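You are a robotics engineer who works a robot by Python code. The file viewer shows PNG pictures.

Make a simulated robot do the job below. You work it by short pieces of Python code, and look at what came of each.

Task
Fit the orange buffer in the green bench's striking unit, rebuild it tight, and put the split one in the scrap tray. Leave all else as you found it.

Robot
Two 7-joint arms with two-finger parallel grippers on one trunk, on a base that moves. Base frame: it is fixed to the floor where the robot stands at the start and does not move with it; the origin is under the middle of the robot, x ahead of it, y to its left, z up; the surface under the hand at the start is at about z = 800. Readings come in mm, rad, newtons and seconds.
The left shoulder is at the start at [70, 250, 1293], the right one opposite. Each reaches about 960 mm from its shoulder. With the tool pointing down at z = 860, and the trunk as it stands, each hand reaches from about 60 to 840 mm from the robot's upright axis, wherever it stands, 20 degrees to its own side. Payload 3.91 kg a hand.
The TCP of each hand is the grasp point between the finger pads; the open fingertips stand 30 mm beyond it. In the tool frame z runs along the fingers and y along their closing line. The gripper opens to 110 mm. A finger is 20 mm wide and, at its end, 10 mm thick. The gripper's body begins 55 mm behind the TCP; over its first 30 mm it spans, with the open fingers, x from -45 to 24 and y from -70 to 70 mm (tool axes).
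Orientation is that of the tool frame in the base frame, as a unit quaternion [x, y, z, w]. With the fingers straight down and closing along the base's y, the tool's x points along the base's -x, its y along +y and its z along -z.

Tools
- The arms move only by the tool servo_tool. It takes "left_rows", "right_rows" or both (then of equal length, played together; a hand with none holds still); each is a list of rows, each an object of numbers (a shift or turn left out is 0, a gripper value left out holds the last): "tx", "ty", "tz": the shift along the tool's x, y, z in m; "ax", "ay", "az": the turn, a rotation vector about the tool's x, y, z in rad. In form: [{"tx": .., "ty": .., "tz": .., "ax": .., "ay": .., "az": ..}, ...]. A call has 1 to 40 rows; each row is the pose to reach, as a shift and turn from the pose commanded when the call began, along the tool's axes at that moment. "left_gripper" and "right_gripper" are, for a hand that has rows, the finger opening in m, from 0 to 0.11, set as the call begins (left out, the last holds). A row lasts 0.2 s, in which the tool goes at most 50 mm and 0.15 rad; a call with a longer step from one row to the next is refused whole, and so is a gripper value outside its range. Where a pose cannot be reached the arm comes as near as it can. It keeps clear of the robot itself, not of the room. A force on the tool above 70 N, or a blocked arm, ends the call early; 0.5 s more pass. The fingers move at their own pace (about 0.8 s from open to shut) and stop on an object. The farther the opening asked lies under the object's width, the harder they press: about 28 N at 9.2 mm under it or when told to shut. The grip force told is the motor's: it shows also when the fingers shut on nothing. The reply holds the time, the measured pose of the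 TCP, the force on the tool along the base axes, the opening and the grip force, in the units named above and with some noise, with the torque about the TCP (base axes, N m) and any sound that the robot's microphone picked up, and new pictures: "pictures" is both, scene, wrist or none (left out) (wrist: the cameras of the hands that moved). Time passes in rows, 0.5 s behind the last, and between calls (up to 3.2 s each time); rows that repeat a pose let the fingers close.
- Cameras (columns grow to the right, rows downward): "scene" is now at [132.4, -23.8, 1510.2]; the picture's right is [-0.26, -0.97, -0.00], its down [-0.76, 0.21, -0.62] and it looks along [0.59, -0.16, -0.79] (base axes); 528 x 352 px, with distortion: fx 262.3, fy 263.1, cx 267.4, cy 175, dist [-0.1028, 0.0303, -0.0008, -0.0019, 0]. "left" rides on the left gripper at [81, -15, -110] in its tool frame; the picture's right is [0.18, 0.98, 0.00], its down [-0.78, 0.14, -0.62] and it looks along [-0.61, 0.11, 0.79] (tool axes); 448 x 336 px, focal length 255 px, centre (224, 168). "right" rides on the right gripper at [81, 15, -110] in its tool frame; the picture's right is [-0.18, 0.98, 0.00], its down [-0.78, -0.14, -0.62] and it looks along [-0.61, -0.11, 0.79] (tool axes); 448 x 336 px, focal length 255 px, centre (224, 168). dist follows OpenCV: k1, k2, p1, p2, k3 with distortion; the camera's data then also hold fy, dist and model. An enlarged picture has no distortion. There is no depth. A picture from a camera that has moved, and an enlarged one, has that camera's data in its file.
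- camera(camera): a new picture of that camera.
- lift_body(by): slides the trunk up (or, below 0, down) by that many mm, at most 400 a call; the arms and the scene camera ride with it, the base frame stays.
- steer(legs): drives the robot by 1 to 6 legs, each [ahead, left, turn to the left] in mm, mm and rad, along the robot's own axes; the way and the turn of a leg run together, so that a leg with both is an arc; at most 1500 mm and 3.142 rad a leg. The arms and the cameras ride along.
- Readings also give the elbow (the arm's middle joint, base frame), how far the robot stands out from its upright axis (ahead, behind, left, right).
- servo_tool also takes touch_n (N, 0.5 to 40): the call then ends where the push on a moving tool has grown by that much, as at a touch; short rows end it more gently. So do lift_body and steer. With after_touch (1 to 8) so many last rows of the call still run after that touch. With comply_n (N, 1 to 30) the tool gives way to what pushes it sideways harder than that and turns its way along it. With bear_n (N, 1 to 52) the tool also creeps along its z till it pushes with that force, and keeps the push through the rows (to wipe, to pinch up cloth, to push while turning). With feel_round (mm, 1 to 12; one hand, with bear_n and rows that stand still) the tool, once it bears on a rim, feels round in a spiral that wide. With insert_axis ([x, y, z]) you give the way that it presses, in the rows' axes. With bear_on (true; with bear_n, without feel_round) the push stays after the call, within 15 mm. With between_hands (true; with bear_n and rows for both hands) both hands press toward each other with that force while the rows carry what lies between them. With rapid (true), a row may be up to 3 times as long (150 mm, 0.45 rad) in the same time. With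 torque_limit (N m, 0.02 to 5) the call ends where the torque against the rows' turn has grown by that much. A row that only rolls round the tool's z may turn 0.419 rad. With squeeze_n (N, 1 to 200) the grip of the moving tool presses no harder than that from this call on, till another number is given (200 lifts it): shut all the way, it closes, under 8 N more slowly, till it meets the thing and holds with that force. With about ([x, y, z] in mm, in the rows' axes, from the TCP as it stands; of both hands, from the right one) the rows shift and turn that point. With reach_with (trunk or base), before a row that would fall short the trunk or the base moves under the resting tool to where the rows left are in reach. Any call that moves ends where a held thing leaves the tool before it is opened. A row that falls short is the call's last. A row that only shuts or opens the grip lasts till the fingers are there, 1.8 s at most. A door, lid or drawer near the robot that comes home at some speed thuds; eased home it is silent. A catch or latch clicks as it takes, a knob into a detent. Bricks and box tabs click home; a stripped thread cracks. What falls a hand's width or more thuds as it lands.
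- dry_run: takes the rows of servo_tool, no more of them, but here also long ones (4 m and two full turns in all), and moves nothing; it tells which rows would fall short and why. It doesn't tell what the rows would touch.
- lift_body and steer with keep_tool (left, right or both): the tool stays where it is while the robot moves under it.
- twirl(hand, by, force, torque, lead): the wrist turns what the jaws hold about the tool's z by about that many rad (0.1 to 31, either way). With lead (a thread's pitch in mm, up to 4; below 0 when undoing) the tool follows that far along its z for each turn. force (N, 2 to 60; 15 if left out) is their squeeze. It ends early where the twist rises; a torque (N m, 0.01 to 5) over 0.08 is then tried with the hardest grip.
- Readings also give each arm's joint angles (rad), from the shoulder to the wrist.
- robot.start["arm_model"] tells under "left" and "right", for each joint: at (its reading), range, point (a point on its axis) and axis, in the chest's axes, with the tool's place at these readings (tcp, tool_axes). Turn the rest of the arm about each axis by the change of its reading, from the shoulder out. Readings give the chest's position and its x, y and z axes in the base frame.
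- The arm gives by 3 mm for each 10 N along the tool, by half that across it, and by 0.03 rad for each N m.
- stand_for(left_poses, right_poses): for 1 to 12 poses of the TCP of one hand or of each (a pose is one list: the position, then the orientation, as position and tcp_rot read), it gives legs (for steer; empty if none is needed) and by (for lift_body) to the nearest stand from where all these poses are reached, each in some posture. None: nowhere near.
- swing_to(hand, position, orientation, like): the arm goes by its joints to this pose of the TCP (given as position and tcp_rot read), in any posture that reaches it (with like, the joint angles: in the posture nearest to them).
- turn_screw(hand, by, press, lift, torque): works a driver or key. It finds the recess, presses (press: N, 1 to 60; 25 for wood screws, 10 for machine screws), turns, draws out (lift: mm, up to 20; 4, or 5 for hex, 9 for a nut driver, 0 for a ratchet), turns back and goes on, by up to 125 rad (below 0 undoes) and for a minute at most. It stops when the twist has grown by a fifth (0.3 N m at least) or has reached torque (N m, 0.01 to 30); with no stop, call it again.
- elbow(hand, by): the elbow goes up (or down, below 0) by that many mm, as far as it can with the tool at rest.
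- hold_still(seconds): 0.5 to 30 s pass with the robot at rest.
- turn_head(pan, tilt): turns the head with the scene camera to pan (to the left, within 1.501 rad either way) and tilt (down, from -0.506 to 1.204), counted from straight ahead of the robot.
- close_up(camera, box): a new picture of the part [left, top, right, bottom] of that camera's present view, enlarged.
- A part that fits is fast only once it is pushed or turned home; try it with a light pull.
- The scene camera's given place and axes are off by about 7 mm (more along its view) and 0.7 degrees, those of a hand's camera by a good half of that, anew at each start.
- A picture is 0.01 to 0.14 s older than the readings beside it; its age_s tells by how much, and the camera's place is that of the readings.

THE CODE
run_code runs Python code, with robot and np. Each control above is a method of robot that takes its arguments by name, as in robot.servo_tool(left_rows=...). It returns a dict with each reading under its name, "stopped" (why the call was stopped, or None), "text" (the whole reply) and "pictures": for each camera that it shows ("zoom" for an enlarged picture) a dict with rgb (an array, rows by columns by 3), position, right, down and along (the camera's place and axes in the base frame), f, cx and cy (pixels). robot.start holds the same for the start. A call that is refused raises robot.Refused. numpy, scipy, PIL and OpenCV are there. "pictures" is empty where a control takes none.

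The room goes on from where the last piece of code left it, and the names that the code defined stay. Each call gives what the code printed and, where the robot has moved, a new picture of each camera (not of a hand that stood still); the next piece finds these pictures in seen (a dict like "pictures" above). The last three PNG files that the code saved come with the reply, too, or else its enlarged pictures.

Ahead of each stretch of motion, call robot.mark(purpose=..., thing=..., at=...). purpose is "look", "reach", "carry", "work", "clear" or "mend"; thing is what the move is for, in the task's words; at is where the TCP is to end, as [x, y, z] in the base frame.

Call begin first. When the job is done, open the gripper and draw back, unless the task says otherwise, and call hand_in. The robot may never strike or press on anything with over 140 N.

Request:
begin()

```text
The code runs in /workdir/runs/start0.
clock: 0.0
left_position: [493.6, -88.4, 1202.3]
left_tcp_rot: [0.0, 1.0, 0.0, 0.0]
left_wrist_force: [0.2, -0.1, 0.7]
left_ft_torque: [0.01, 0.01, -0.01]
left_grip_width: 110.2
left_grip_force: 0.0
left_joint angles: [1.899, 0.129, -1.672, 1.672, -1.255, 1.484, -1.628]
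left_elbow: [447.9, 281.1, 1420.0]
right_position: [383.4, -469.2, 1256.8]
right_tcp_rot: [0.0, 1.0, 0.001, -0.001]
right_wrist_force: [-0.4, 0.3, 0.1]
right_ft_torque: [-0.01, 0.03, 0.0]
right_grip_width: 110.2
right_grip_force: 0.0
right_joint angles: [0.747, 1.525, -0.251, 2.131, -1.321, 2.005, -2.505]
right_elbow: [101.9, -648.4, 1287.6]
trunk travel left (down, up): [-728.0, 212.0]
robot x, y, heading: [5.8, 3.4, -0.001]
stands out: [541.0, 290.0, 337.0, 726.0]
chest position: [3.4, -2.8, 1292.1]
chest axes: [[1.0, 0.0, -0.0032], [0.0, 1.0, 0.002], [0.0032, -0.002, 1.0]]
head pan, tilt: [-0.262, 0.904]
at 0 s; pictures: scene, right, left
```

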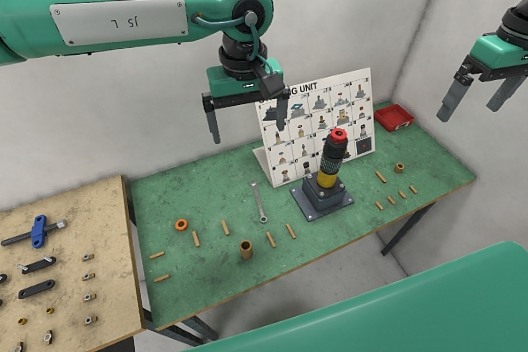

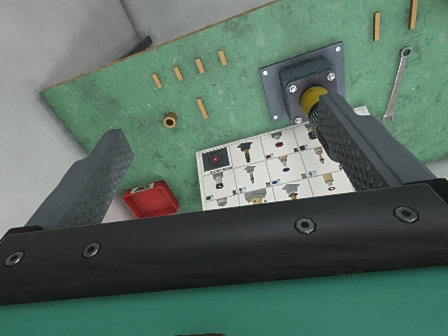

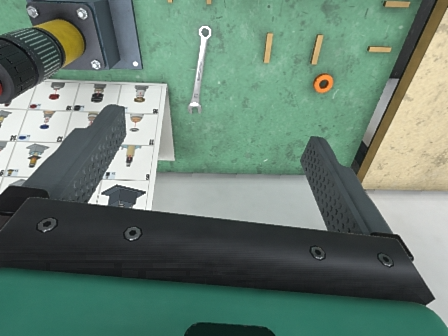

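```python
import cv2, json
from PIL import Image
print(robot.start.keys())
print(robot.start['text'] if 'text' in robot.start else '')
for k,v in robot.start['pictures'].items():
    print(k,{a:b for a,b in v.items() if a!='rgb'})
print(robot.start['arm_model'])
def save(p,name):
    Image.fromarray(np.asarray(p['rgb']).astype(np.uint8)).save(name)
r=robot.close_up(camera='scene',box=[250,60,390,200]); save(r['pictures']['zoom'],'a.png'); print(r['text']); print({a:b for a,b in r['pictures']['zoom'].items() if a!='rgb'}, r['pictures']['zoom']['rgb'].shape)
r=robot.close_up(camera='scene',box=[280,115,390,225]); save(r['pictures']['zoom'],'b.png')
r=robot.close_up(camera='scene',box=[140,170,310,290]); save(r['pictures']['zoom'],'c.png')
```

```text
dict_keys(['stopped', 'text', 'clock', 'left_position', 'left_tcp_rot', 'left_wrist_force', 'left_ft_torque', 'left_grip_width', 'left_grip_force', 'left_joint angles', 'left_elbow', 'right_position', 'right_tcp_rot', 'right_wrist_force', 'right_ft_torque', 'right_grip_width', 'right_grip_force', 'right_joint angles', 'right_elbow', 'trunk travel left (down, up)', 'robot x, y, heading', 'stands out', 'chest position', 'chest axes', 'head pan, tilt', 'pictures', 'arm_model'])
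clock: 0.0
left_position: [493.6, -88.4, 1202.3]
left_tcp_rot: [0.0, 1.0, 0.0, 0.0]
left_wrist_force: [0.2, -0.1, 0.7]
left_ft_torque: [0.01, 0.01, -0.01]
left_grip_width: 110.2
left_grip_force: 0.0
left_joint angles: [1.899, 0.129, -1.672, 1.672, -1.255, 1.484, -1.628]
left_elbow: [447.9, 281.1, 1420.0]
right_position: [383.4, -469.2, 1256.8]
right_tcp_rot: [0.0, 1.0, 0.001, -0.001]
right_wrist_force: [-0.4, 0.3, 0.1]
right_ft_torque: [-0.01, 0.03, 0.0]
right_grip_width: 110.2
right_grip_force: 0.0
right_joint angles: [0.747, 1.525, -0.251, 2.131, -1.321, 2.005, -2.505]
right_elbow: [101.9, -648.4, 1287.6]
trunk travel left (down, up): [-728.0, 212.0]
robot x, y, heading: [5.8, 3.4, -0.001]
stands out: [541.0, 290.0, 337.0, 726.0]
chest position: [3.4, -2.8, 1292.1]
chest axes: [[1.0, 0.0, -0.0032], [0.0, 1.0, 0.002], [0.0032, -0.002, 1.0]]
head pan, tilt: [-0.262, 0.904]
scene {'position': array([ 132.4,  -23.8, 1510.2]), 'right': array([-0.2596, -0.9657, -0.0011]), 'down': array([-0.7609,  0.2052, -0.6156]), 'along': array([ 0.5947, -0.1589, -0.7881]), 'f': 262.3, 'cx': 267.4, 'cy': 175.0, 'fy': 263.1, 'dist': array([-0.1028,  0.0303, -0.0008, -0.0019,  0.    ]), 'model': 'radial', 'age_s': 0.035}
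right {'position': array([ 303.8, -453.7, 1367.9]), 'right': array([0.1779, 0.984 , 0.0018]), 'down': array([ 0.7762, -0.1415,  0.6144]), 'along': array([ 0.6048, -0.108 , -0.7891]), 'f': 254.6, 'cx': 224.0, 'cy': 168.0, 'age_s': 0.024}
left {'position': array([ 411.6, -103.5, 1312.4]), 'right': array([-1.796e-01,  9.837e-01, -3.000e-04]), 'down': array([0.7761, 0.1419, 0.6143]), 'along': array([ 0.6044,  0.1101, -0.789 ]), 'f': 254.6, 'cx': 224.0, 'cy': 168.0, 'age_s': 0.021}
{'left': {'at': [1.89892, 0.12898, -1.67133, 1.67168, -1.25489, 1.48336, -1.62804], 'range': [[-1.15192, 2.96706], [-0.40143, 2.56563], [-2.56563, 2.56563], [0.03491, 2.51327], [-2.86234, 2.86234], [-2.00713, 2.00713], [-3.00197, 3.00197]], 'point': [[65.9, 177.0, 0.2], [65.9, 252.6, 0.0], [178.5, 268.1, 38.7], [444.1, 284.5, 127.9], [470.0, 167.3, 124.3], [484.7, -83.0, 103.3], [485.0, -83.2, 48.3]], 'axis': [[0.0, -1.0, 0.002], [-0.3252, 0.0019, 0.9456], [-0.9378, -0.1292, -0.3222], [0.3114, 0.0977, -0.9453], [-0.0584, 0.9948, 0.0835], [0.9983, 0.0581, 0.0062], [-0.0064, 0.0035, 1.0]], 'slides': [False, False, False, False, False, False, False], 'tcp': [485.9, -83.6, -86.7], 'tool_axes': [[-1.0, -0.0009, -0.0064], [-0.0008, 1.0, -0.0035], [0.0064, -0.0035, -1.0]]}, 'right': {'at': [0.7477, 1.52542, -0.25063, 2.13122, -1.32191, 2.00521, -2.50402], 'range': [[-1.15192, 2.96706], [-0.40143, 2.56563], [-2.56563, 2.56563], [0.03491, 2.51327], [-2.86234, 2.86234], [-2.00713, 2.00713], [-3.00197, 3.00197]], 'point': [[65.9, -171.8, 0.9], [65.9, -247.4, 1.0], [69.6, -367.3, -2.7], [95.8, -646.8, -1.8], [191.7, -599.5, 52.8], [374.6, -463.3, 159.2], [374.9, -463.5, 104.2]], 'axis': [[0.0, -1.0, 0.002], [-0.7311, -0.0014, -0.6822], [0.0309, -0.999, -0.0311], [-0.4789, -0.0422, 0.8768], [0.7267, 0.5413, 0.423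], [-0.5952, 0.8035, -0.0056], [0.0052, -0.0031, -1.0]], 'slides': [False, False, False, False, False, False, False], 'tcp': [375.6, -463.9, -30.8], 'tool_axes': [[-1.0, 0.0, -0.0052], [0.0001, 1.0, -0.0031], [0.0052, -0.0031, -1.0]]}}
2.44 times; it has an f, cx and cy of its own
{'position': array([ 132.4,  -23.8, 1510.2]), 'right': array([-0.2596, -0.9657, -0.0011]), 'down': array([-0.7609,  0.2052, -0.6156]), 'along': array([ 0.5947, -0.1589, -0.7881]), 'f': 640.1, 'cx': 129.2, 'cy': 291.5, 'age_s': 0.035} (354, 528, 3)
at 0 s; pictures: a.png, b.png, c.png
```

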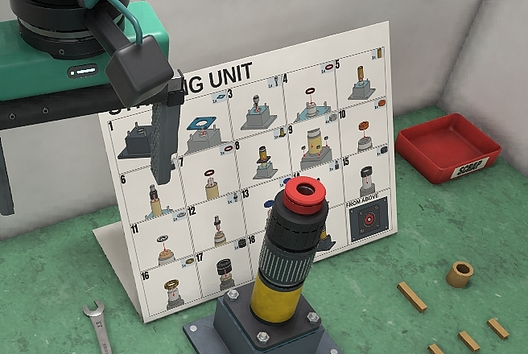

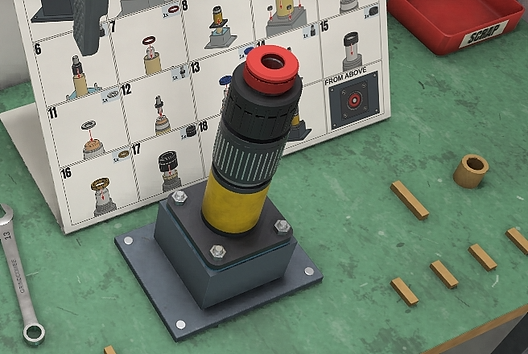

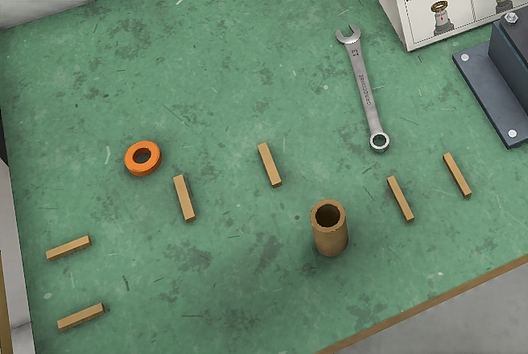

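```python
def zoom(cam,box,name,up=2):
    r=robot.close_up(camera=cam,box=box); p=r['pictures']['zoom']
    im=Image.fromarray(np.asarray(p['rgb']).astype(np.uint8))
    if up!=1: im=im.resize((im.width*up,im.height*up),Image.LANCZOS)
    im.save(name); print(name,r['text'],p['rgb'].shape,p['f'],p['cx'],p['cy']); return p
z1=zoom('scene',[290,72,378,131],'a.png')
z2=zoom('scene',[258,105,346,164],'b.png')
z3=zoom('scene',[262,135,350,194],'c.png')
```

```text
a.png 5.69 times; it has an f, cx and cy of its own (354, 528, 3) 1492.7 -126.9 604.4
b.png 5.90 times; it has an f, cx and cy of its own (354, 528, 3) 1547.9 55.6 418.7
c.png 5.92 times; it has an f, cx and cy of its own (354, 528, 3) 1552.5 32.0 239.7
at 0 s; pictures: a.png, b.png, c.png
```

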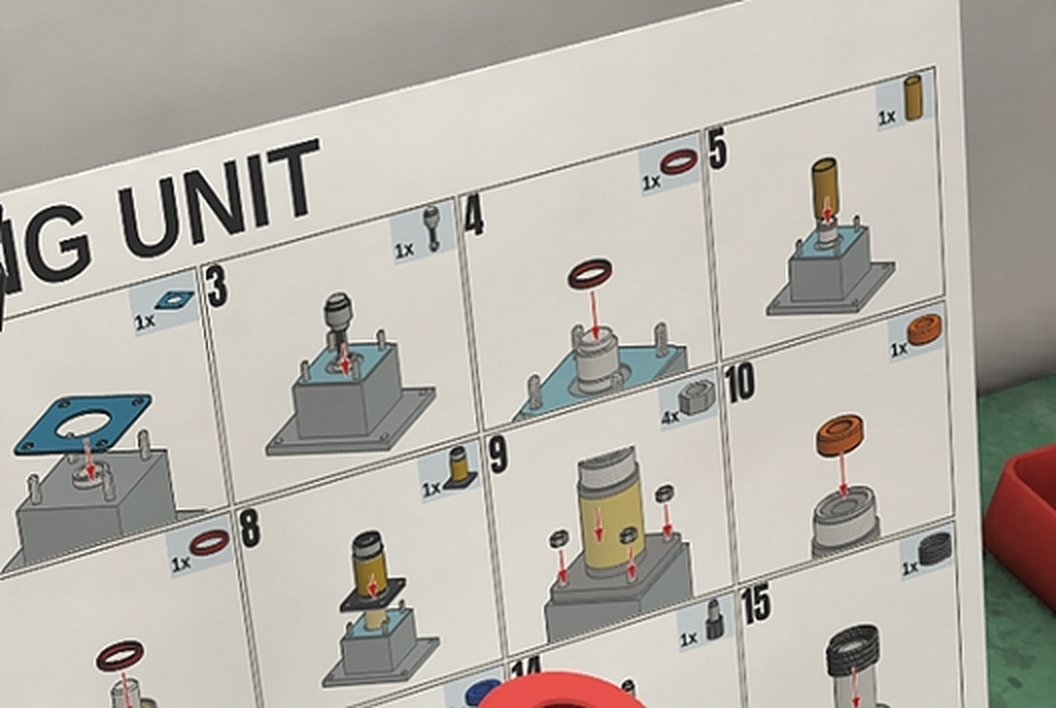

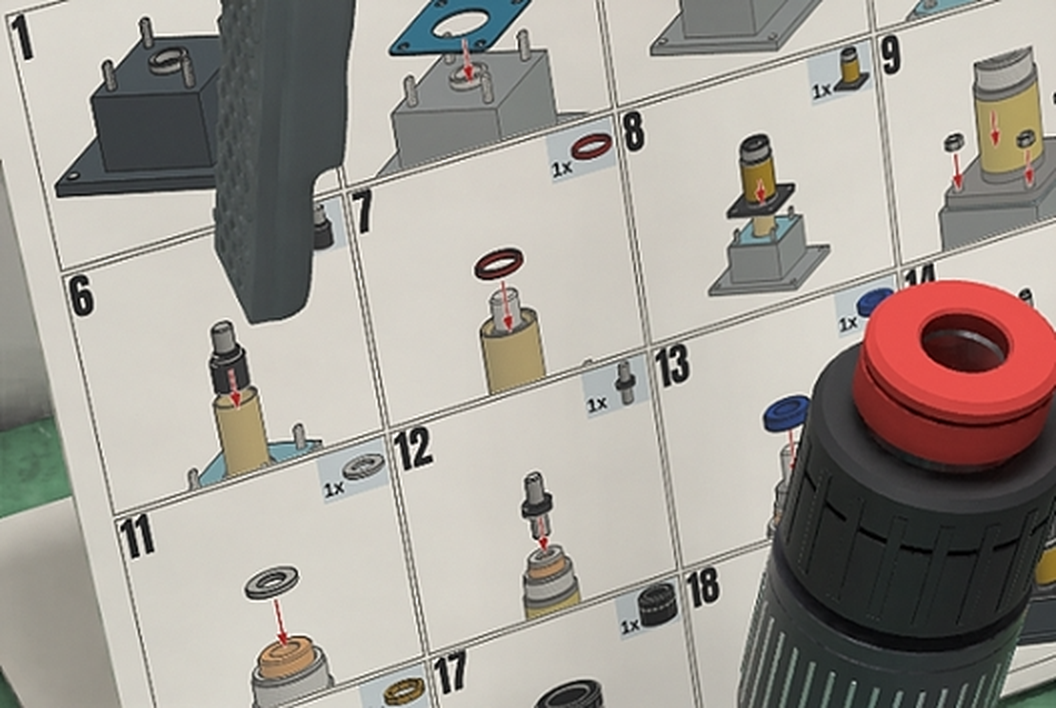

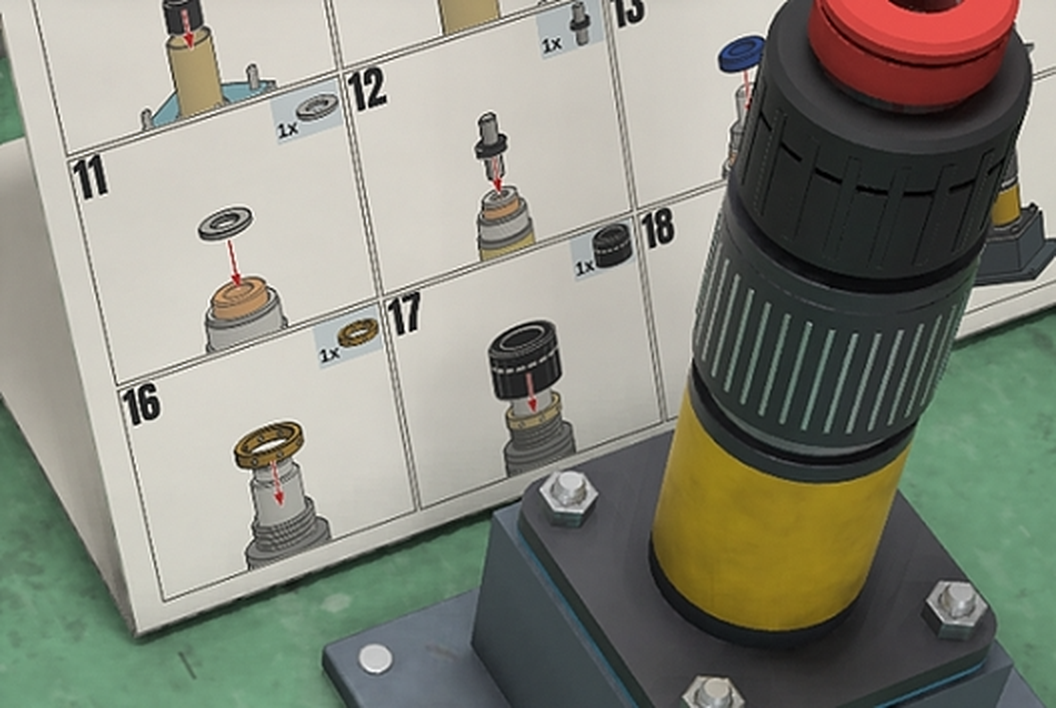

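```python
def zoom(cam,box,name,up=2,rot=0):
    r=robot.close_up(camera=cam,box=box); p=r['pictures']['zoom']
    im=Image.fromarray(np.asarray(p['rgb']).astype(np.uint8))
    if up!=1: im=im.resize((int(im.width*up),int(im.height*up)),Image.LANCZOS)
    if rot: im=im.rotate(rot,expand=True)
    im.save(name); print(name,r['text'],p['rgb'].shape,p['f'],p['cx'],p['cy']); return p
z1=zoom('right',[195,135,275,195],'a.png',2.4,180)
z2=zoom('right',[255,115,335,185],'b.png',2.4,180)
z3=zoom('left',[0,75,110,160],'c.png',2.4,180)
```

```text
a.png 5.60 times; it has an f, cx and cy of its own (336, 448, 3) 1426.0 162.4 184.8
b.png 4.80 times; it has an f, cx and cy of its own (336, 448, 3) 1222.3 -116.8 254.4
c.png 3.95 times; it has an f, cx and cy of its own (336, 448, 3) 1006.6 885.5 367.6
at 0 s; pictures: a.png, b.png, c.png
```

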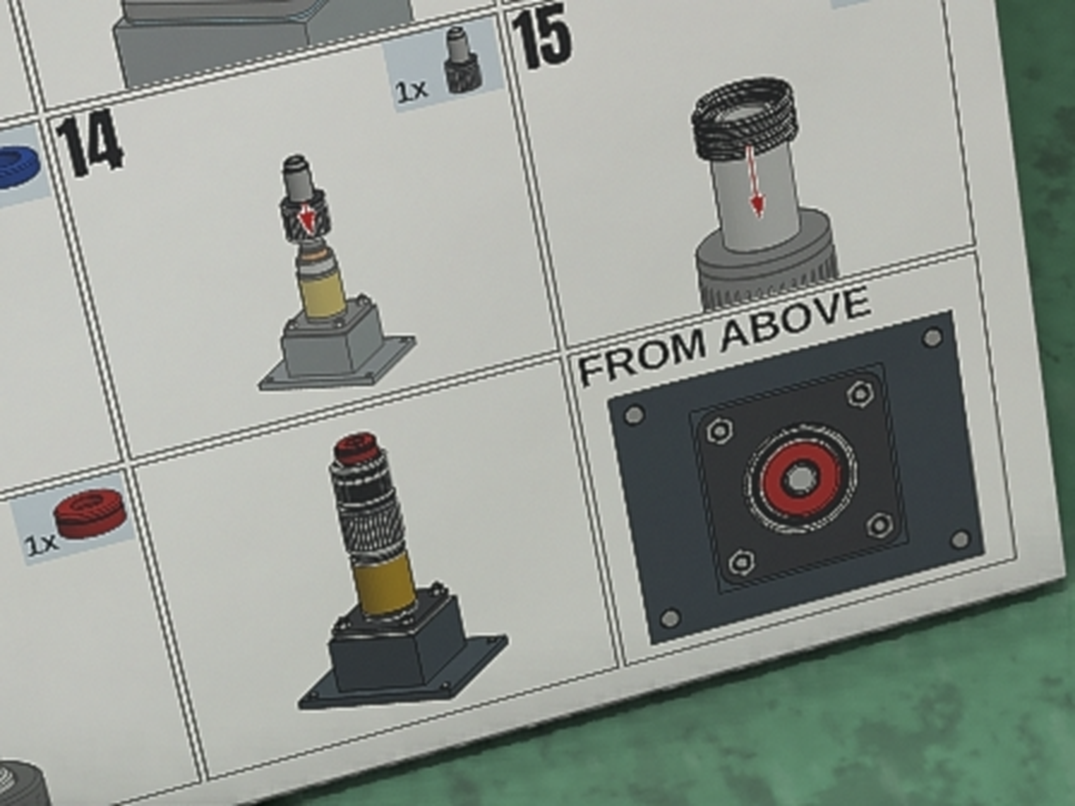

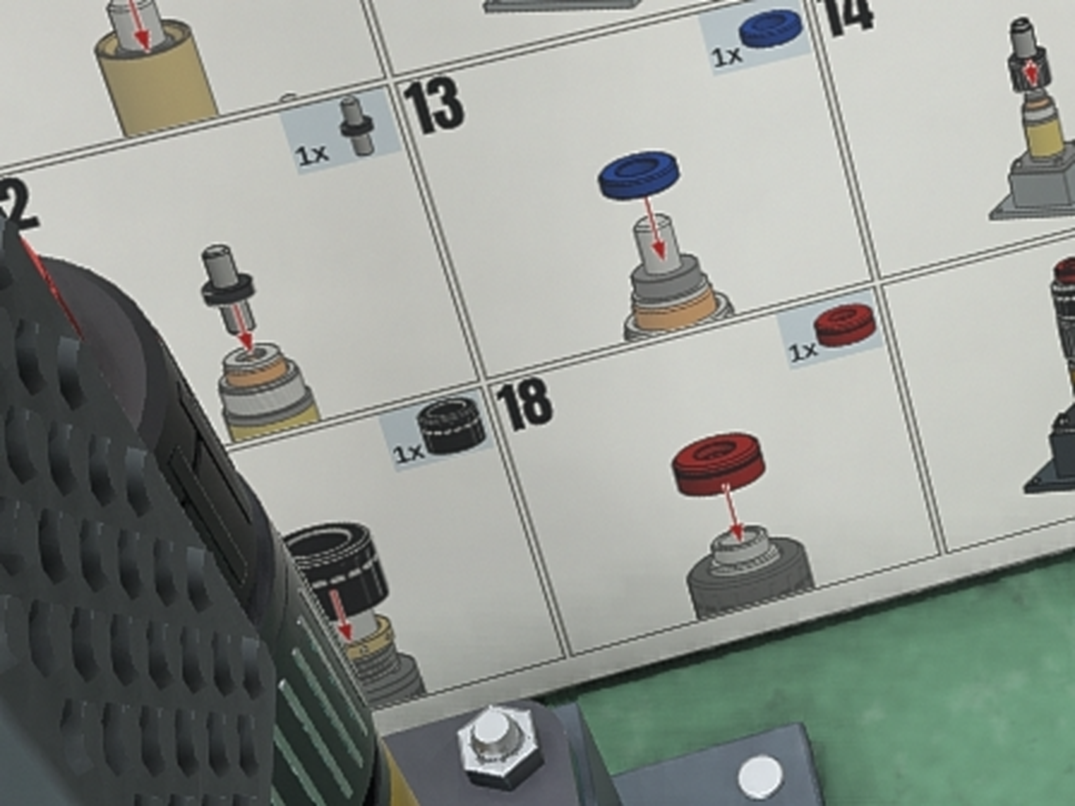

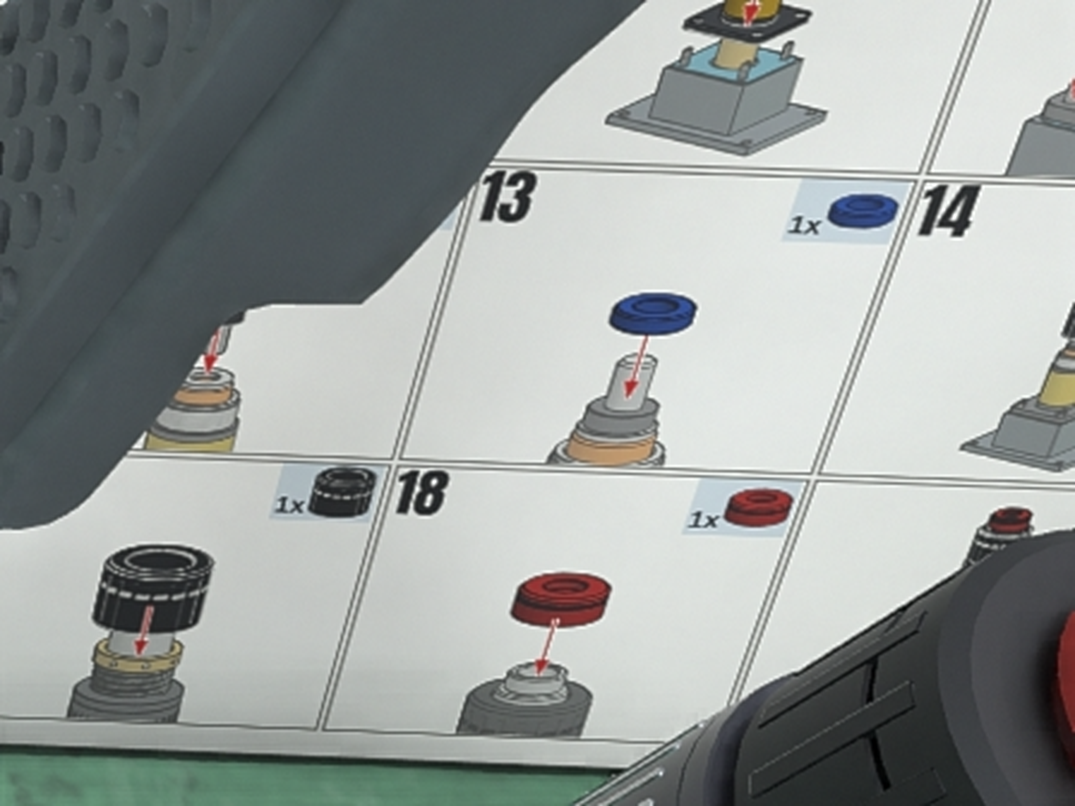

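```python
from scipy.spatial.transform import Rotation as R
from scipy.optimize import least_squares
def camM(p): return np.stack([p['right'],p['down'],p['along']],1)
def ray(p,u,v):
    if 'dist' in p and p['dist'] is not None:
        K=np.array([[p['f'],0,p['cx']],[0,p.get('fy',p['f']),p['cy']],[0,0,1.]])
        x,y=cv2.undistortPoints(np.array([[[u,v]]],float),K,np.array(p['dist'],float))[0,0]
    else: x,y=(u-p['cx'])/p['f'],(v-p['cy'])/p['f']
    d=camM(p)@np.array([x,y,1.]); return np.array(p['position'],float),d/np.linalg.norm(d)
def onz(p,u,v,z):
    o,d=ray(p,u,v); return o+d*(z-o[2])/d[2]
def proj(p,P):
    P=np.atleast_2d(np.array(P,float)); c=(P-p['position'])@camM(p); x=c[:,0]/c[:,2]; y=c[:,1]/c[:,2]
    if 'dist' in p and p['dist'] is not None:
        k1,k2,p1,p2,k3=p['dist']; r2=x*x+y*y; s=1+k1*r2+k2*r2*r2+k3*r2**3
        x,y=x*s+2*p1*x*y+p2*(r2+2*x*x), y*s+p1*(r2+2*y*y)+2*p2*x*y
    return np.stack([p['f']*x+p['cx'],p.get('fy',p['f'])*y+p['cy']],1)
def tri(obs):
    A=np.zeros((3,3));b=np.zeros(3);rs=[]
    for p,u,v in obs:
        o,d=ray(p,u,v);M=np.eye(3)-np.outer(d,d);A+=M;b+=M@o;rs.append((o,M))
    X=np.linalg.solve(A,b); return X,[round(float(np.linalg.norm(M@(X-o))),1) for o,M in rs]
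np.set_printoptions(precision=2,suppress=True,linewidth=160)
zs=zoom('scene',[280,120,380,225],'a.png',2)
zl=zoom('left',[0,0,150,112],'b.png',2)
zr=zoom('right',[250,30,390,135],'c.png',2)
```

```text
a.png 3.30 times; it has an f, cx and cy of its own (354, 528, 3) 865.9 52.5 185.3
b.png 2.99 times; it has an f, cx and cy of its own (336, 448, 3) 760.5 669.0 501.8
c.png 3.20 times; it has an f, cx and cy of its own (336, 448, 3) 814.9 -83.2 441.6
at 0 s; pictures: a.png, b.png, c.png
```

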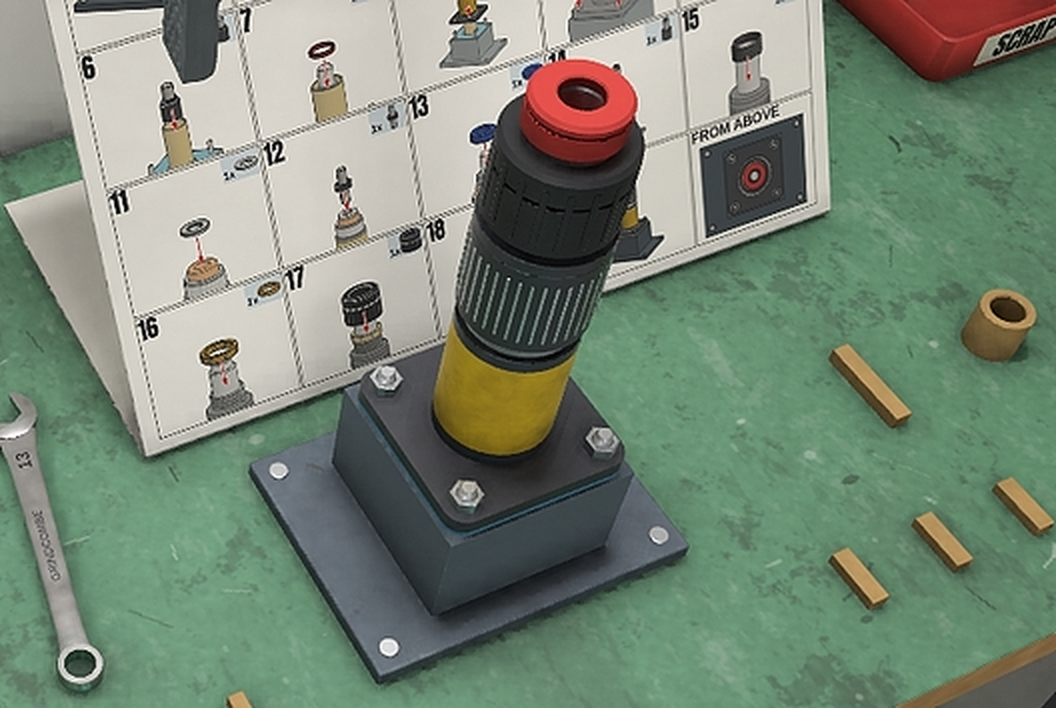

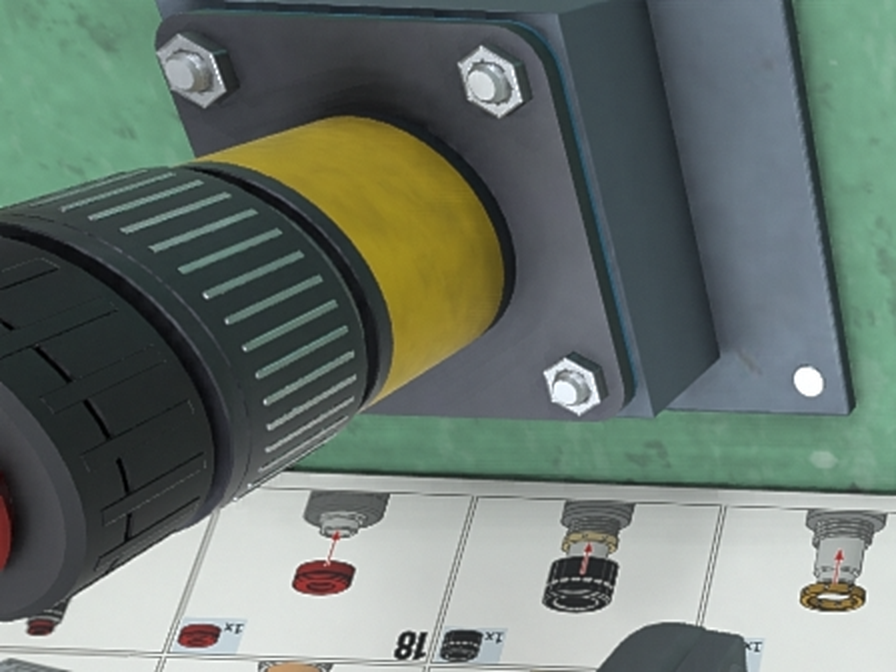

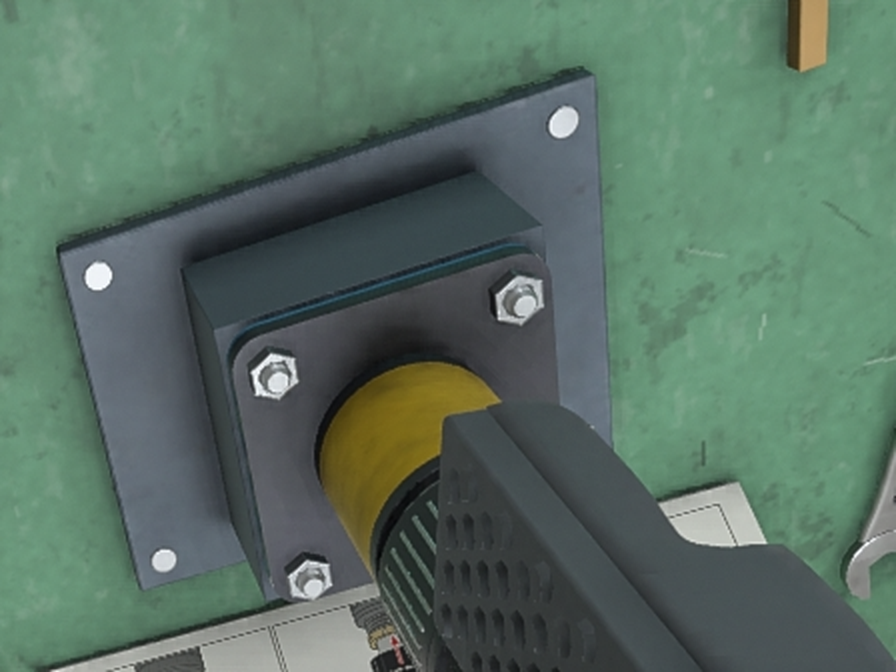

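```python
def h(p,u,v,s=2): return (p,(u+.5)/s-.5,(v+.5)/s-.5)
print('A',tri([h(zs,386,373),h(zl,565,391)]))
print('B',tri([h(zs,467,489),h(zl,483,87),h(zr,524,305)]),tri([h(zl,483,87),h(zr,524,305)]))
print('C',tri([h(zs,604,436),h(zl,182,72),h(zr,277,381)]),tri([h(zl,182,72),h(zr,277,381)]))
print('b++',tri([h(zs,279,470),h(zl,808,381)]))
print('b-+',tri([h(zs,389,647),h(zr,563,121)]))
print('b--',tri([h(zs,659,535),h(zr,98,275)]))
S0=robot.start['pictures']
zl2=zoom('left',[170,0,420,130],'a.png',2.4)
zr2=zoom('right',[110,40,260,225],'b.png',2.4)
zs2=zoom('scene',[350,95,450,220],'c.png',2.4)
```

```text
A (array([ 563.1 , -275.29,  897.98]), [6.5, 6.5])
B (array([ 494.52, -285.93,  897.44]), [5.9, 6.4, 1.5]) (array([ 492.73, -288.75,  904.3 ]), [2.5, 2.5])
C (array([ 504.81, -355.14,  896.7 ]), [6.1, 5.9, 1.7]) (array([ 502.8 , -357.44,  902.72]), [2.1, 2.1])
b++ (array([ 580.2 , -237.87,  809.28]), [6.2, 6.2])
b-+ (array([ 470.58, -247.71,  812.52]), [1.0, 1.0])
b-- (array([ 495.  , -395.78,  807.7 ]), [2.1, 2.1])
a.png 1.79 times; it has an f, cx and cy of its own (336, 448, 3) 456.3 96.8 301.1
b.png 1.82 times; it has an f, cx and cy of its own (336, 448, 3) 462.5 294.8 232.5
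c.png 2.69 times; it has an f, cx and cy of its own (354, 528, 3) 704.5 -108.7 226.6
at 0 s; pictures: a.png, b.png, c.png
```

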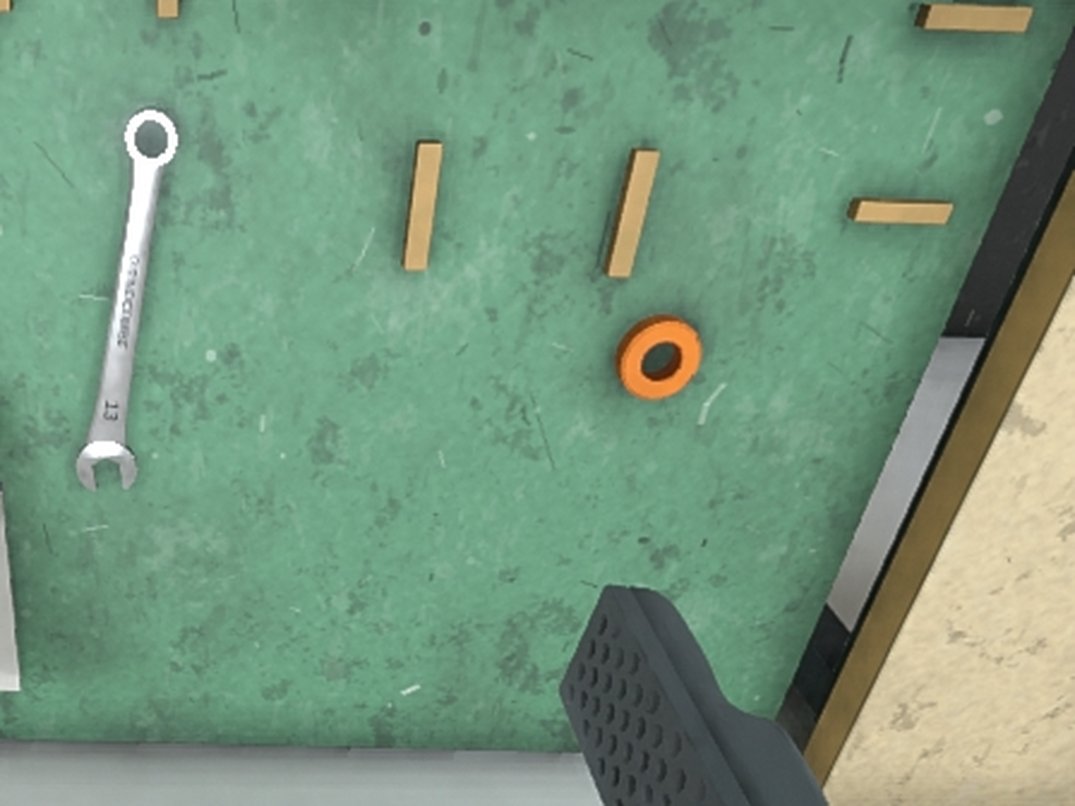

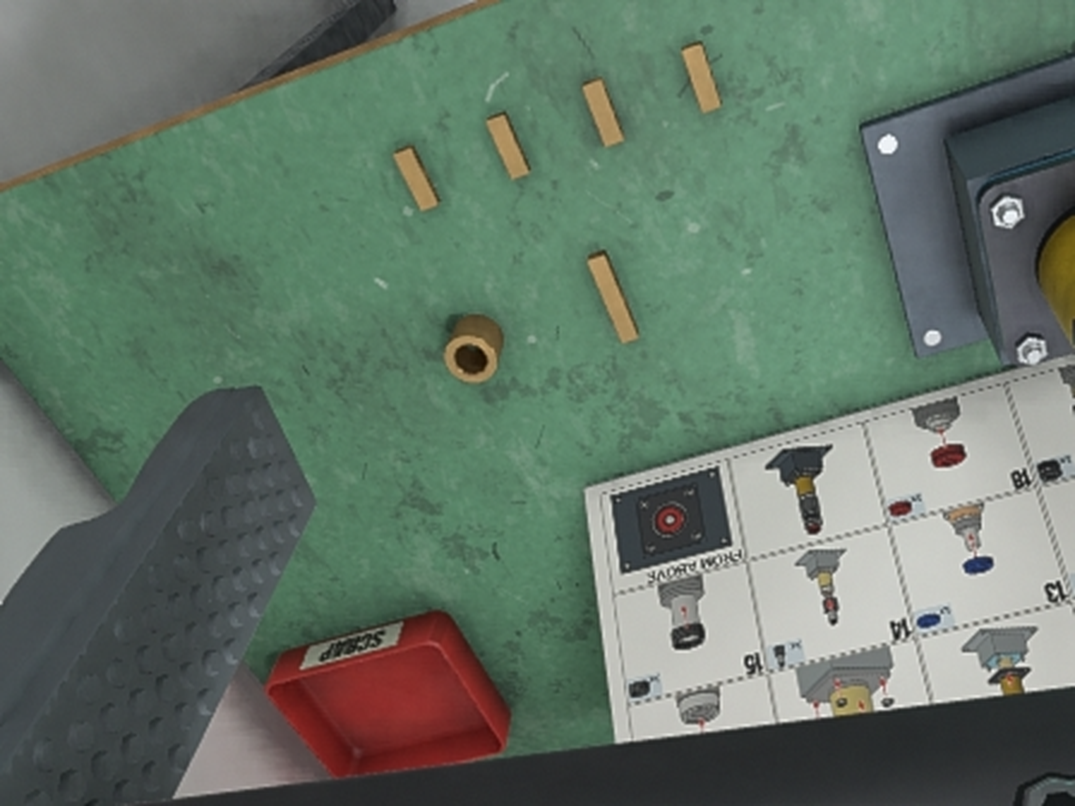

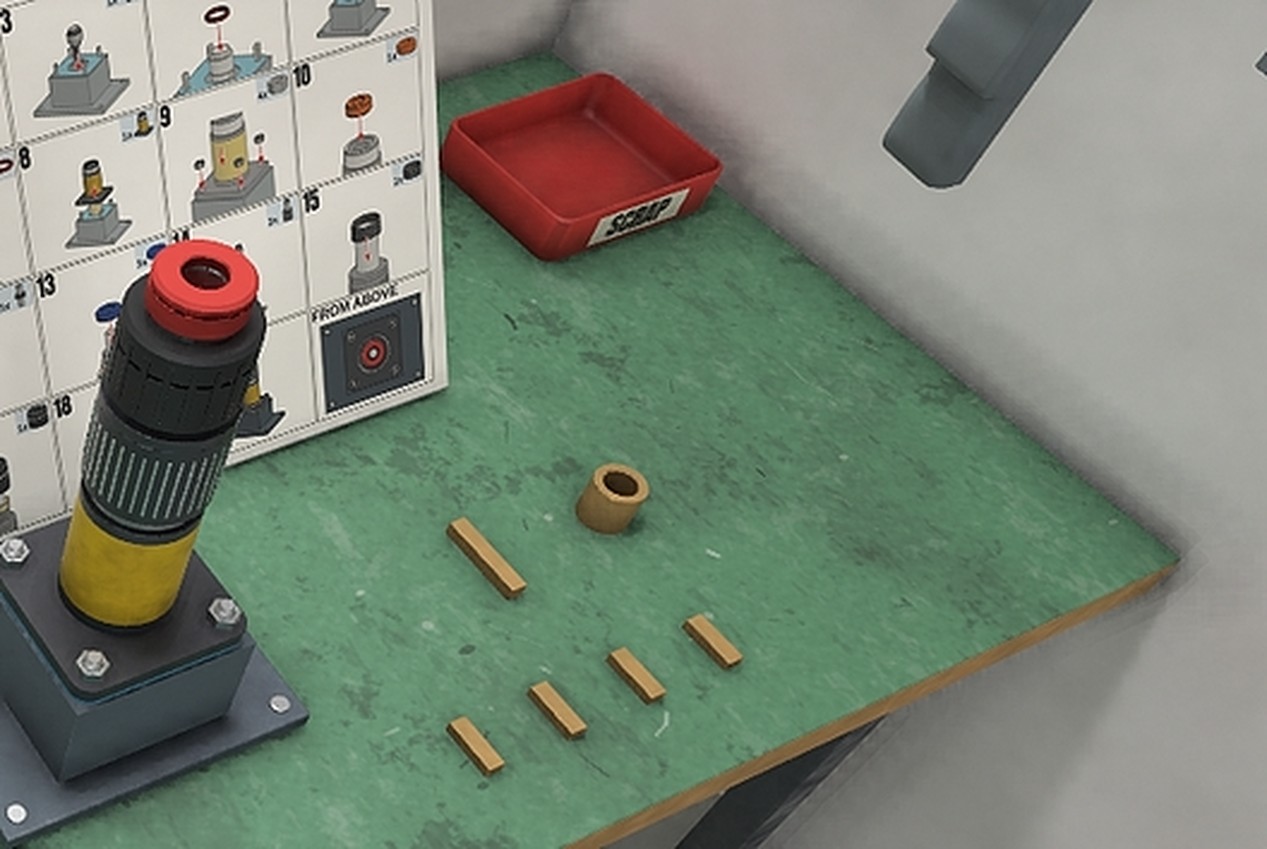

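```python
zu=zoom('scene',[305,122,365,192],'a.png',3)
for nm,(u,v) in dict(A=(386,373),B=(467,489),C=(604,436)).items(): print(nm,onz(*h(zs,u,v),900))
for nm,(u,v) in dict(a=(279,470),b=(389,647),c=(659,535)).items(): print(nm,onz(*h(zs,u,v),809))
zu2=zoom('scene',[320,124,356,156],'b.png',2)
```

```text
a.png 4.98 times; it has an f, cx and cy of its own (354, 528, 3) 1305.9 -78.1 268.1
A [ 559.19 -267.5   900.  ]
B [ 491.59 -278.48  900.  ]
C [ 501.95 -346.53  900.  ]
a [ 579.71 -231.54  809.  ]
b [ 473.35 -248.71  809.  ]
c [ 496.55 -394.91  809.  ]
b.png 10.87 times; it has an f, cx and cy of its own (354, 528, 3) 2850.9 -513.6 561.1
at 0 s; pictures: a.png, b.png
```

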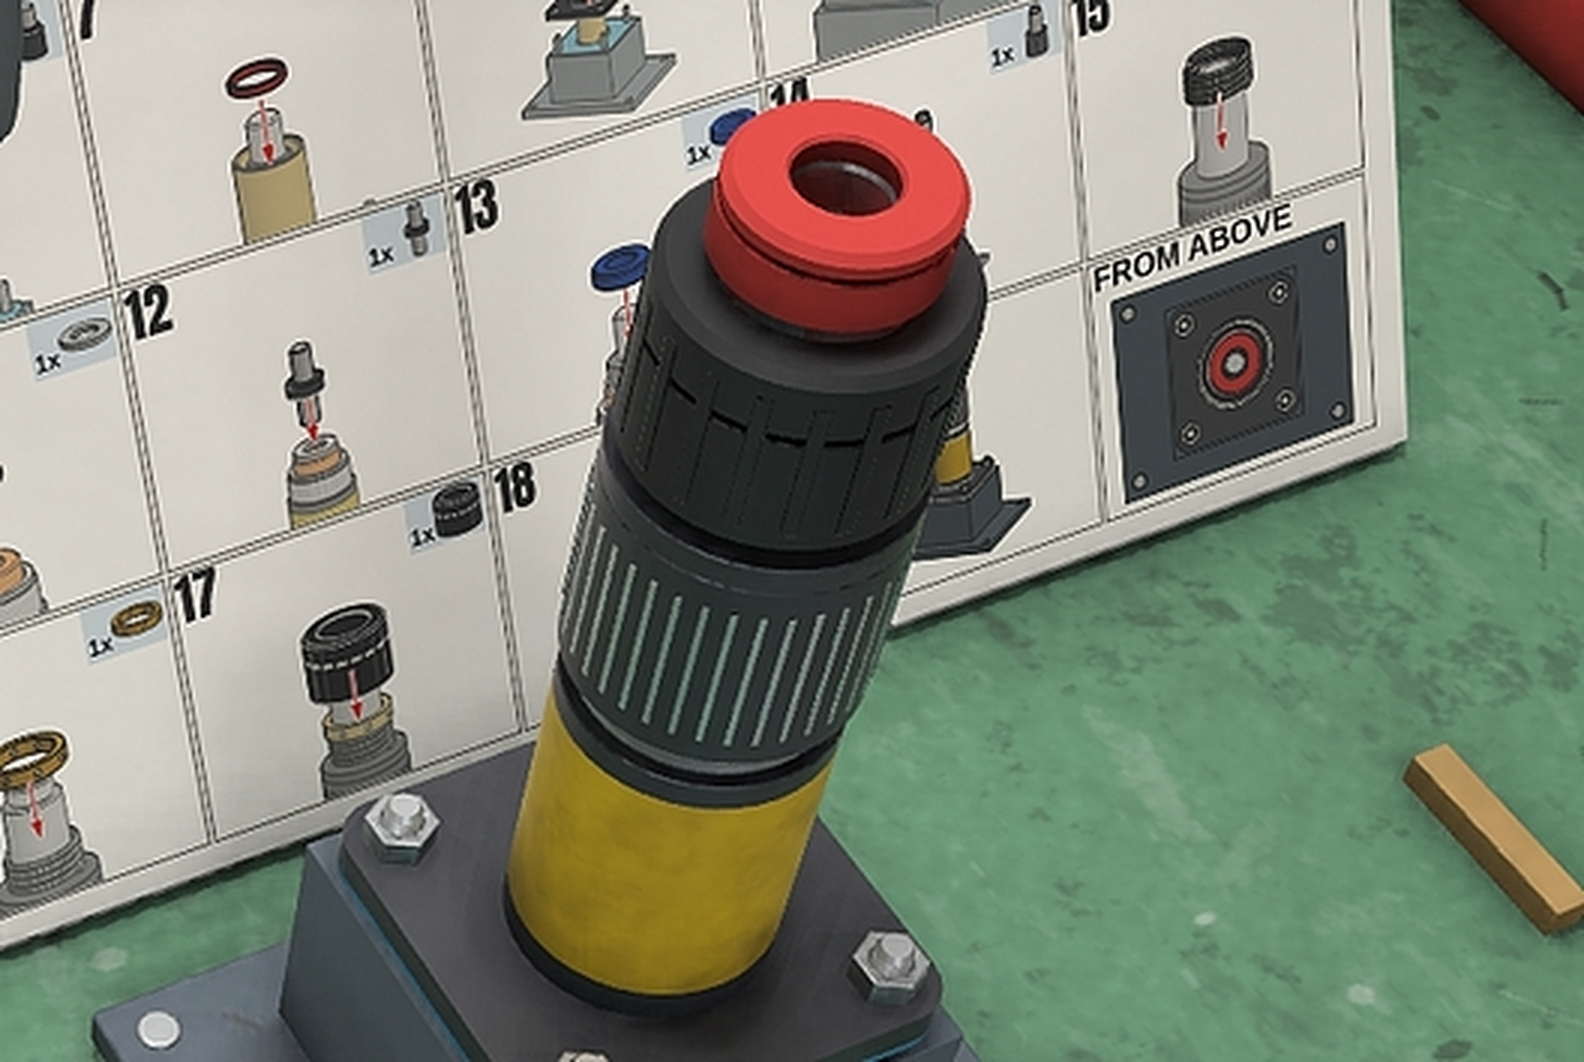

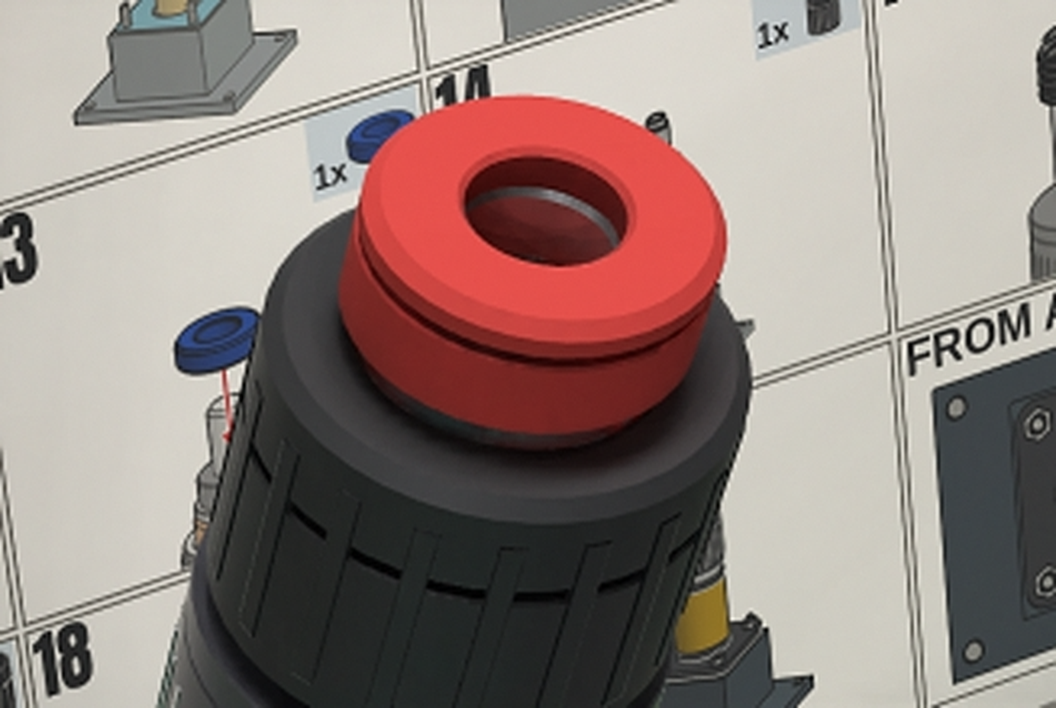

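```python
def corr(p,x):
    q=dict(p); Rm=R.from_rotvec(x[3:6]).as_matrix()
    q['position']=np.array(p['position'])+x[:3]
    for k in('right','down','along'): q[k]=Rm@np.array(p[k])
    return q
zc=robot.close_up(camera='scene',box=[140,170,310,290])['pictures']['zoom']
H=lambda c,p,u,v,s=2:(c,)+h(p,u,v,s)
pts={
'A':[H(0,zs,386,373),H(1,zl,565,391)],
'B':[H(0,zs,467,489),H(1,zl,483,87),H(2,zr,524,305)],
'C':[H(0,zs,604,436),H(1,zl,182,72),H(2,zr,277,381)],
'a':[H(0,zs,279,470),H(1,zl,808,381)],
'b':[H(0,zs,389,647),H(2,zr,563,121)],
'c':[H(0,zs,659,535),H(2,zr,98,275)],
'buf':[H(0,zc,142.5,155,1),H(1,zl2,662,358,2.4)],
'span':[H(0,zc,379.5,140,1),H(1,zl2,151,138,2.4)],
's1':[H(0,zc,271,163,1),H(1,zl2,423,206,2.4)],
's2':[H(0,zc,184,197,1),H(1,zl2,634,213,2.4)],
's3':[H(0,zc,68,245,1),H(1,zl2,904,213,2.4)],
's4':[H(0,zc,80,314,1),H(1,zl2,978,19,2.4)],
'tube':[H(0,zs2,621,483,2.4),H(2,zr2,471,357,2.4)],
'r0':[H(0,zs2,488,554,2.4),H(2,zr2,613,298,2.4)],
'r1':[H(0,zs2,478,742,2.4),H(2,zr2,701,78,2.4)],
'r2':[H(0,zs2,560,707,2.4),H(2,zr2,603,113,2.4)],
'r3':[H(0,zs2,639,672,2.4),H(2,zr2,508,147,2.4)],
'r4':[H(0,zs2,716,638,2.4),H(2,zr2,416,179,2.4)],
}
names=list(pts)
X0=np.array([tri([o[1:] for o in pts[n]])[0] for n in names])
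def res(x):
    r=[]
    for i,s in enumerate([(5,.008),(2.5,.004),(2.5,.004)]):
        r+=list(x[6*i:6*i+3]/s[0])+list(x[6*i+3:6*i+6]/s[1])
    X=x[18:].reshape(-1,3); D=dict(zip(names,X))
    for n in names:
        for c,p,u,v in pts[n]:
            r+=list((proj(corr(p,x[6*c:6*c+6]),D[n])[0]-[u,v])/0.6)
    for g in (['A','B','C'],['a','b','c'],['s1','s2','s3','s4','r0','r1','r2','r3','r4']):
        z=np.array([D[n][2] for n in g]); r+=list((z-z.mean())/0.5)
    return np.array(r)
sol=least_squares(res,np.r_[np.zeros(18),X0.ravel()],x_scale='jac')
print(sol.cost); xc=sol.x[:18].reshape(3,6); print(np.c_[xc[:,:3],np.degrees(xc[:,3:])])
P0=dict(zip(names,sol.x[18:].reshape(-1,3)))
for n in names: print(n,P0[n])
ax=(P0['A']+P0['C'])/2; print(ax,(P0['a']+P0['c'])/2)
zuc=corr(zu,xc[0])
def fitc(p,uvs,s,cxy=None,z=None,r=None,z0=1000,r0=30):
    # circle (horizontal) through pixels
    def un(x):
        x=list(x); c=cxy if cxy is not None else (x.pop(0),x.pop(0)); zz=z if z is not None else x.pop(0); rr=r if r is not None else x.pop(0); return c,zz,rr
    def f(x):
        c,zz,rr=un(x); return [np.linalg.norm(onz(*h(p,u,v,s),zz)[:2]-c)-rr for u,v in uvs]
    x0=[]
    if cxy is None: x0+=list(np.mean([onz(*h(p,u,v,s),z if z is not None else z0)[:2] for u,v in uvs],0))
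    if z is None:x0+=[z0]
    if r is None:x0+=[r0]
    so=least_squares(f,x0); c,zz,rr=un(so.x); return np.round(np.r_[c,zz,rr],2),round(float(np.std(so.fun)),2)
print('cap top',fitc(zuc,[(718,180),(830,99),(969,200),(870,268),(780,245),(760,118),(930,133)],3,ax[:2],z0=1070))
print('cap hole',fitc(zuc,[(791,172),(840,141),(903,186),(855,215)],3,ax[:2],z0=1070))
print('cap bot',fitc(zuc,[(706,240),(760,308),(850,334),(920,312)],3,ax[:2],z0=1050))
print('sleeve top',fitc(zuc,[(650,270),(700,345),(780,384),(860,392),(950,365),(987,295)],3,ax[:2],z0=1040))
print('sleeve bot',fitc(zuc,[(612,440),(680,515),(800,553),(880,540)],3,ax[:2],z0=1010))
print('nose top',fitc(zuc,[(594,470),(660,550),(790,590),(880,575)],3,ax[:2],z0=1000))
print('nose bot',fitc(zuc,[(560,655),(620,735),(720,772),(800,760)],3,ax[:2],z0=960))
print('yel top',fitc(zuc,[(553,700),(620,780),(720,808),(800,790)],3,ax[:2],z0=950))
print('yel bot',fitc(zuc,[(509,880),(560,965),(650,995),(740,972)],3,ax[:2],z0=900))
```

```text
10.07982689702764
[[ 1.2  -1.47  3.86 -0.28 -0.04 -0.75]
 [-1.91  0.93  1.23  0.1   0.12 -0.12]
 [ 1.61 -0.56 -2.2  -0.17 -0.11  0.2 ]]
A [ 560.52 -279.71  901.28]
B [ 492.53 -289.58  901.39]
C [ 502.26 -358.36  901.12]
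a [ 572.44 -238.96  824.02]
b [ 467.39 -254.83  824.04]
c [ 489.09 -399.79  824.  ]
buf [544.19 118.01 826.58]
span [ 497.72 -119.22  822.87]
s1 [502.94  -5.24 821.64]
s2 [489.88  83.27 821.49]
s3 [470.16 194.31 821.62]
s4 [402.17 184.85 821.47]
tube [ 556.23 -625.84  840.3 ]
r0 [ 544.73 -547.89  821.55]
r1 [ 444.94 -482.57  821.51]
r2 [ 452.03 -531.29  821.55]
r3 [ 459.46 -580.18  821.56]
r4 [ 466.65 -629.16  821.59]
[ 531.39 -319.03  901.2 ] [ 530.76 -319.37  824.01]
cap top (array([ 531.39, -319.03, 1084.81,   19.57]), 0.97)
cap hole (array([ 531.39, -319.03, 1086.06,    8.71]), 0.88)
cap bot (array([ 531.39, -319.03, 1071.56,   20.  ]), 0.74)
sleeve top (array([ 531.39, -319.03, 1064.31,   26.73]), 0.95)
sleeve bot (array([ 531.39, -319.03, 1030.36,   29.7 ]), 0.18)
nose top (array([ 531.39, -319.03, 1022.47,   31.24]), 0.28)
nose bot (array([ 531.39, -319.03,  970.12,   28.05]), 0.18)
yel top (array([ 531.39, -319.03,  959.22,   27.78]), 0.17)
yel bot (array([ 531.39, -319.03,  898.27,   26.05]), 0.23)
at 0 s; pictures: 019_zoom.png
```

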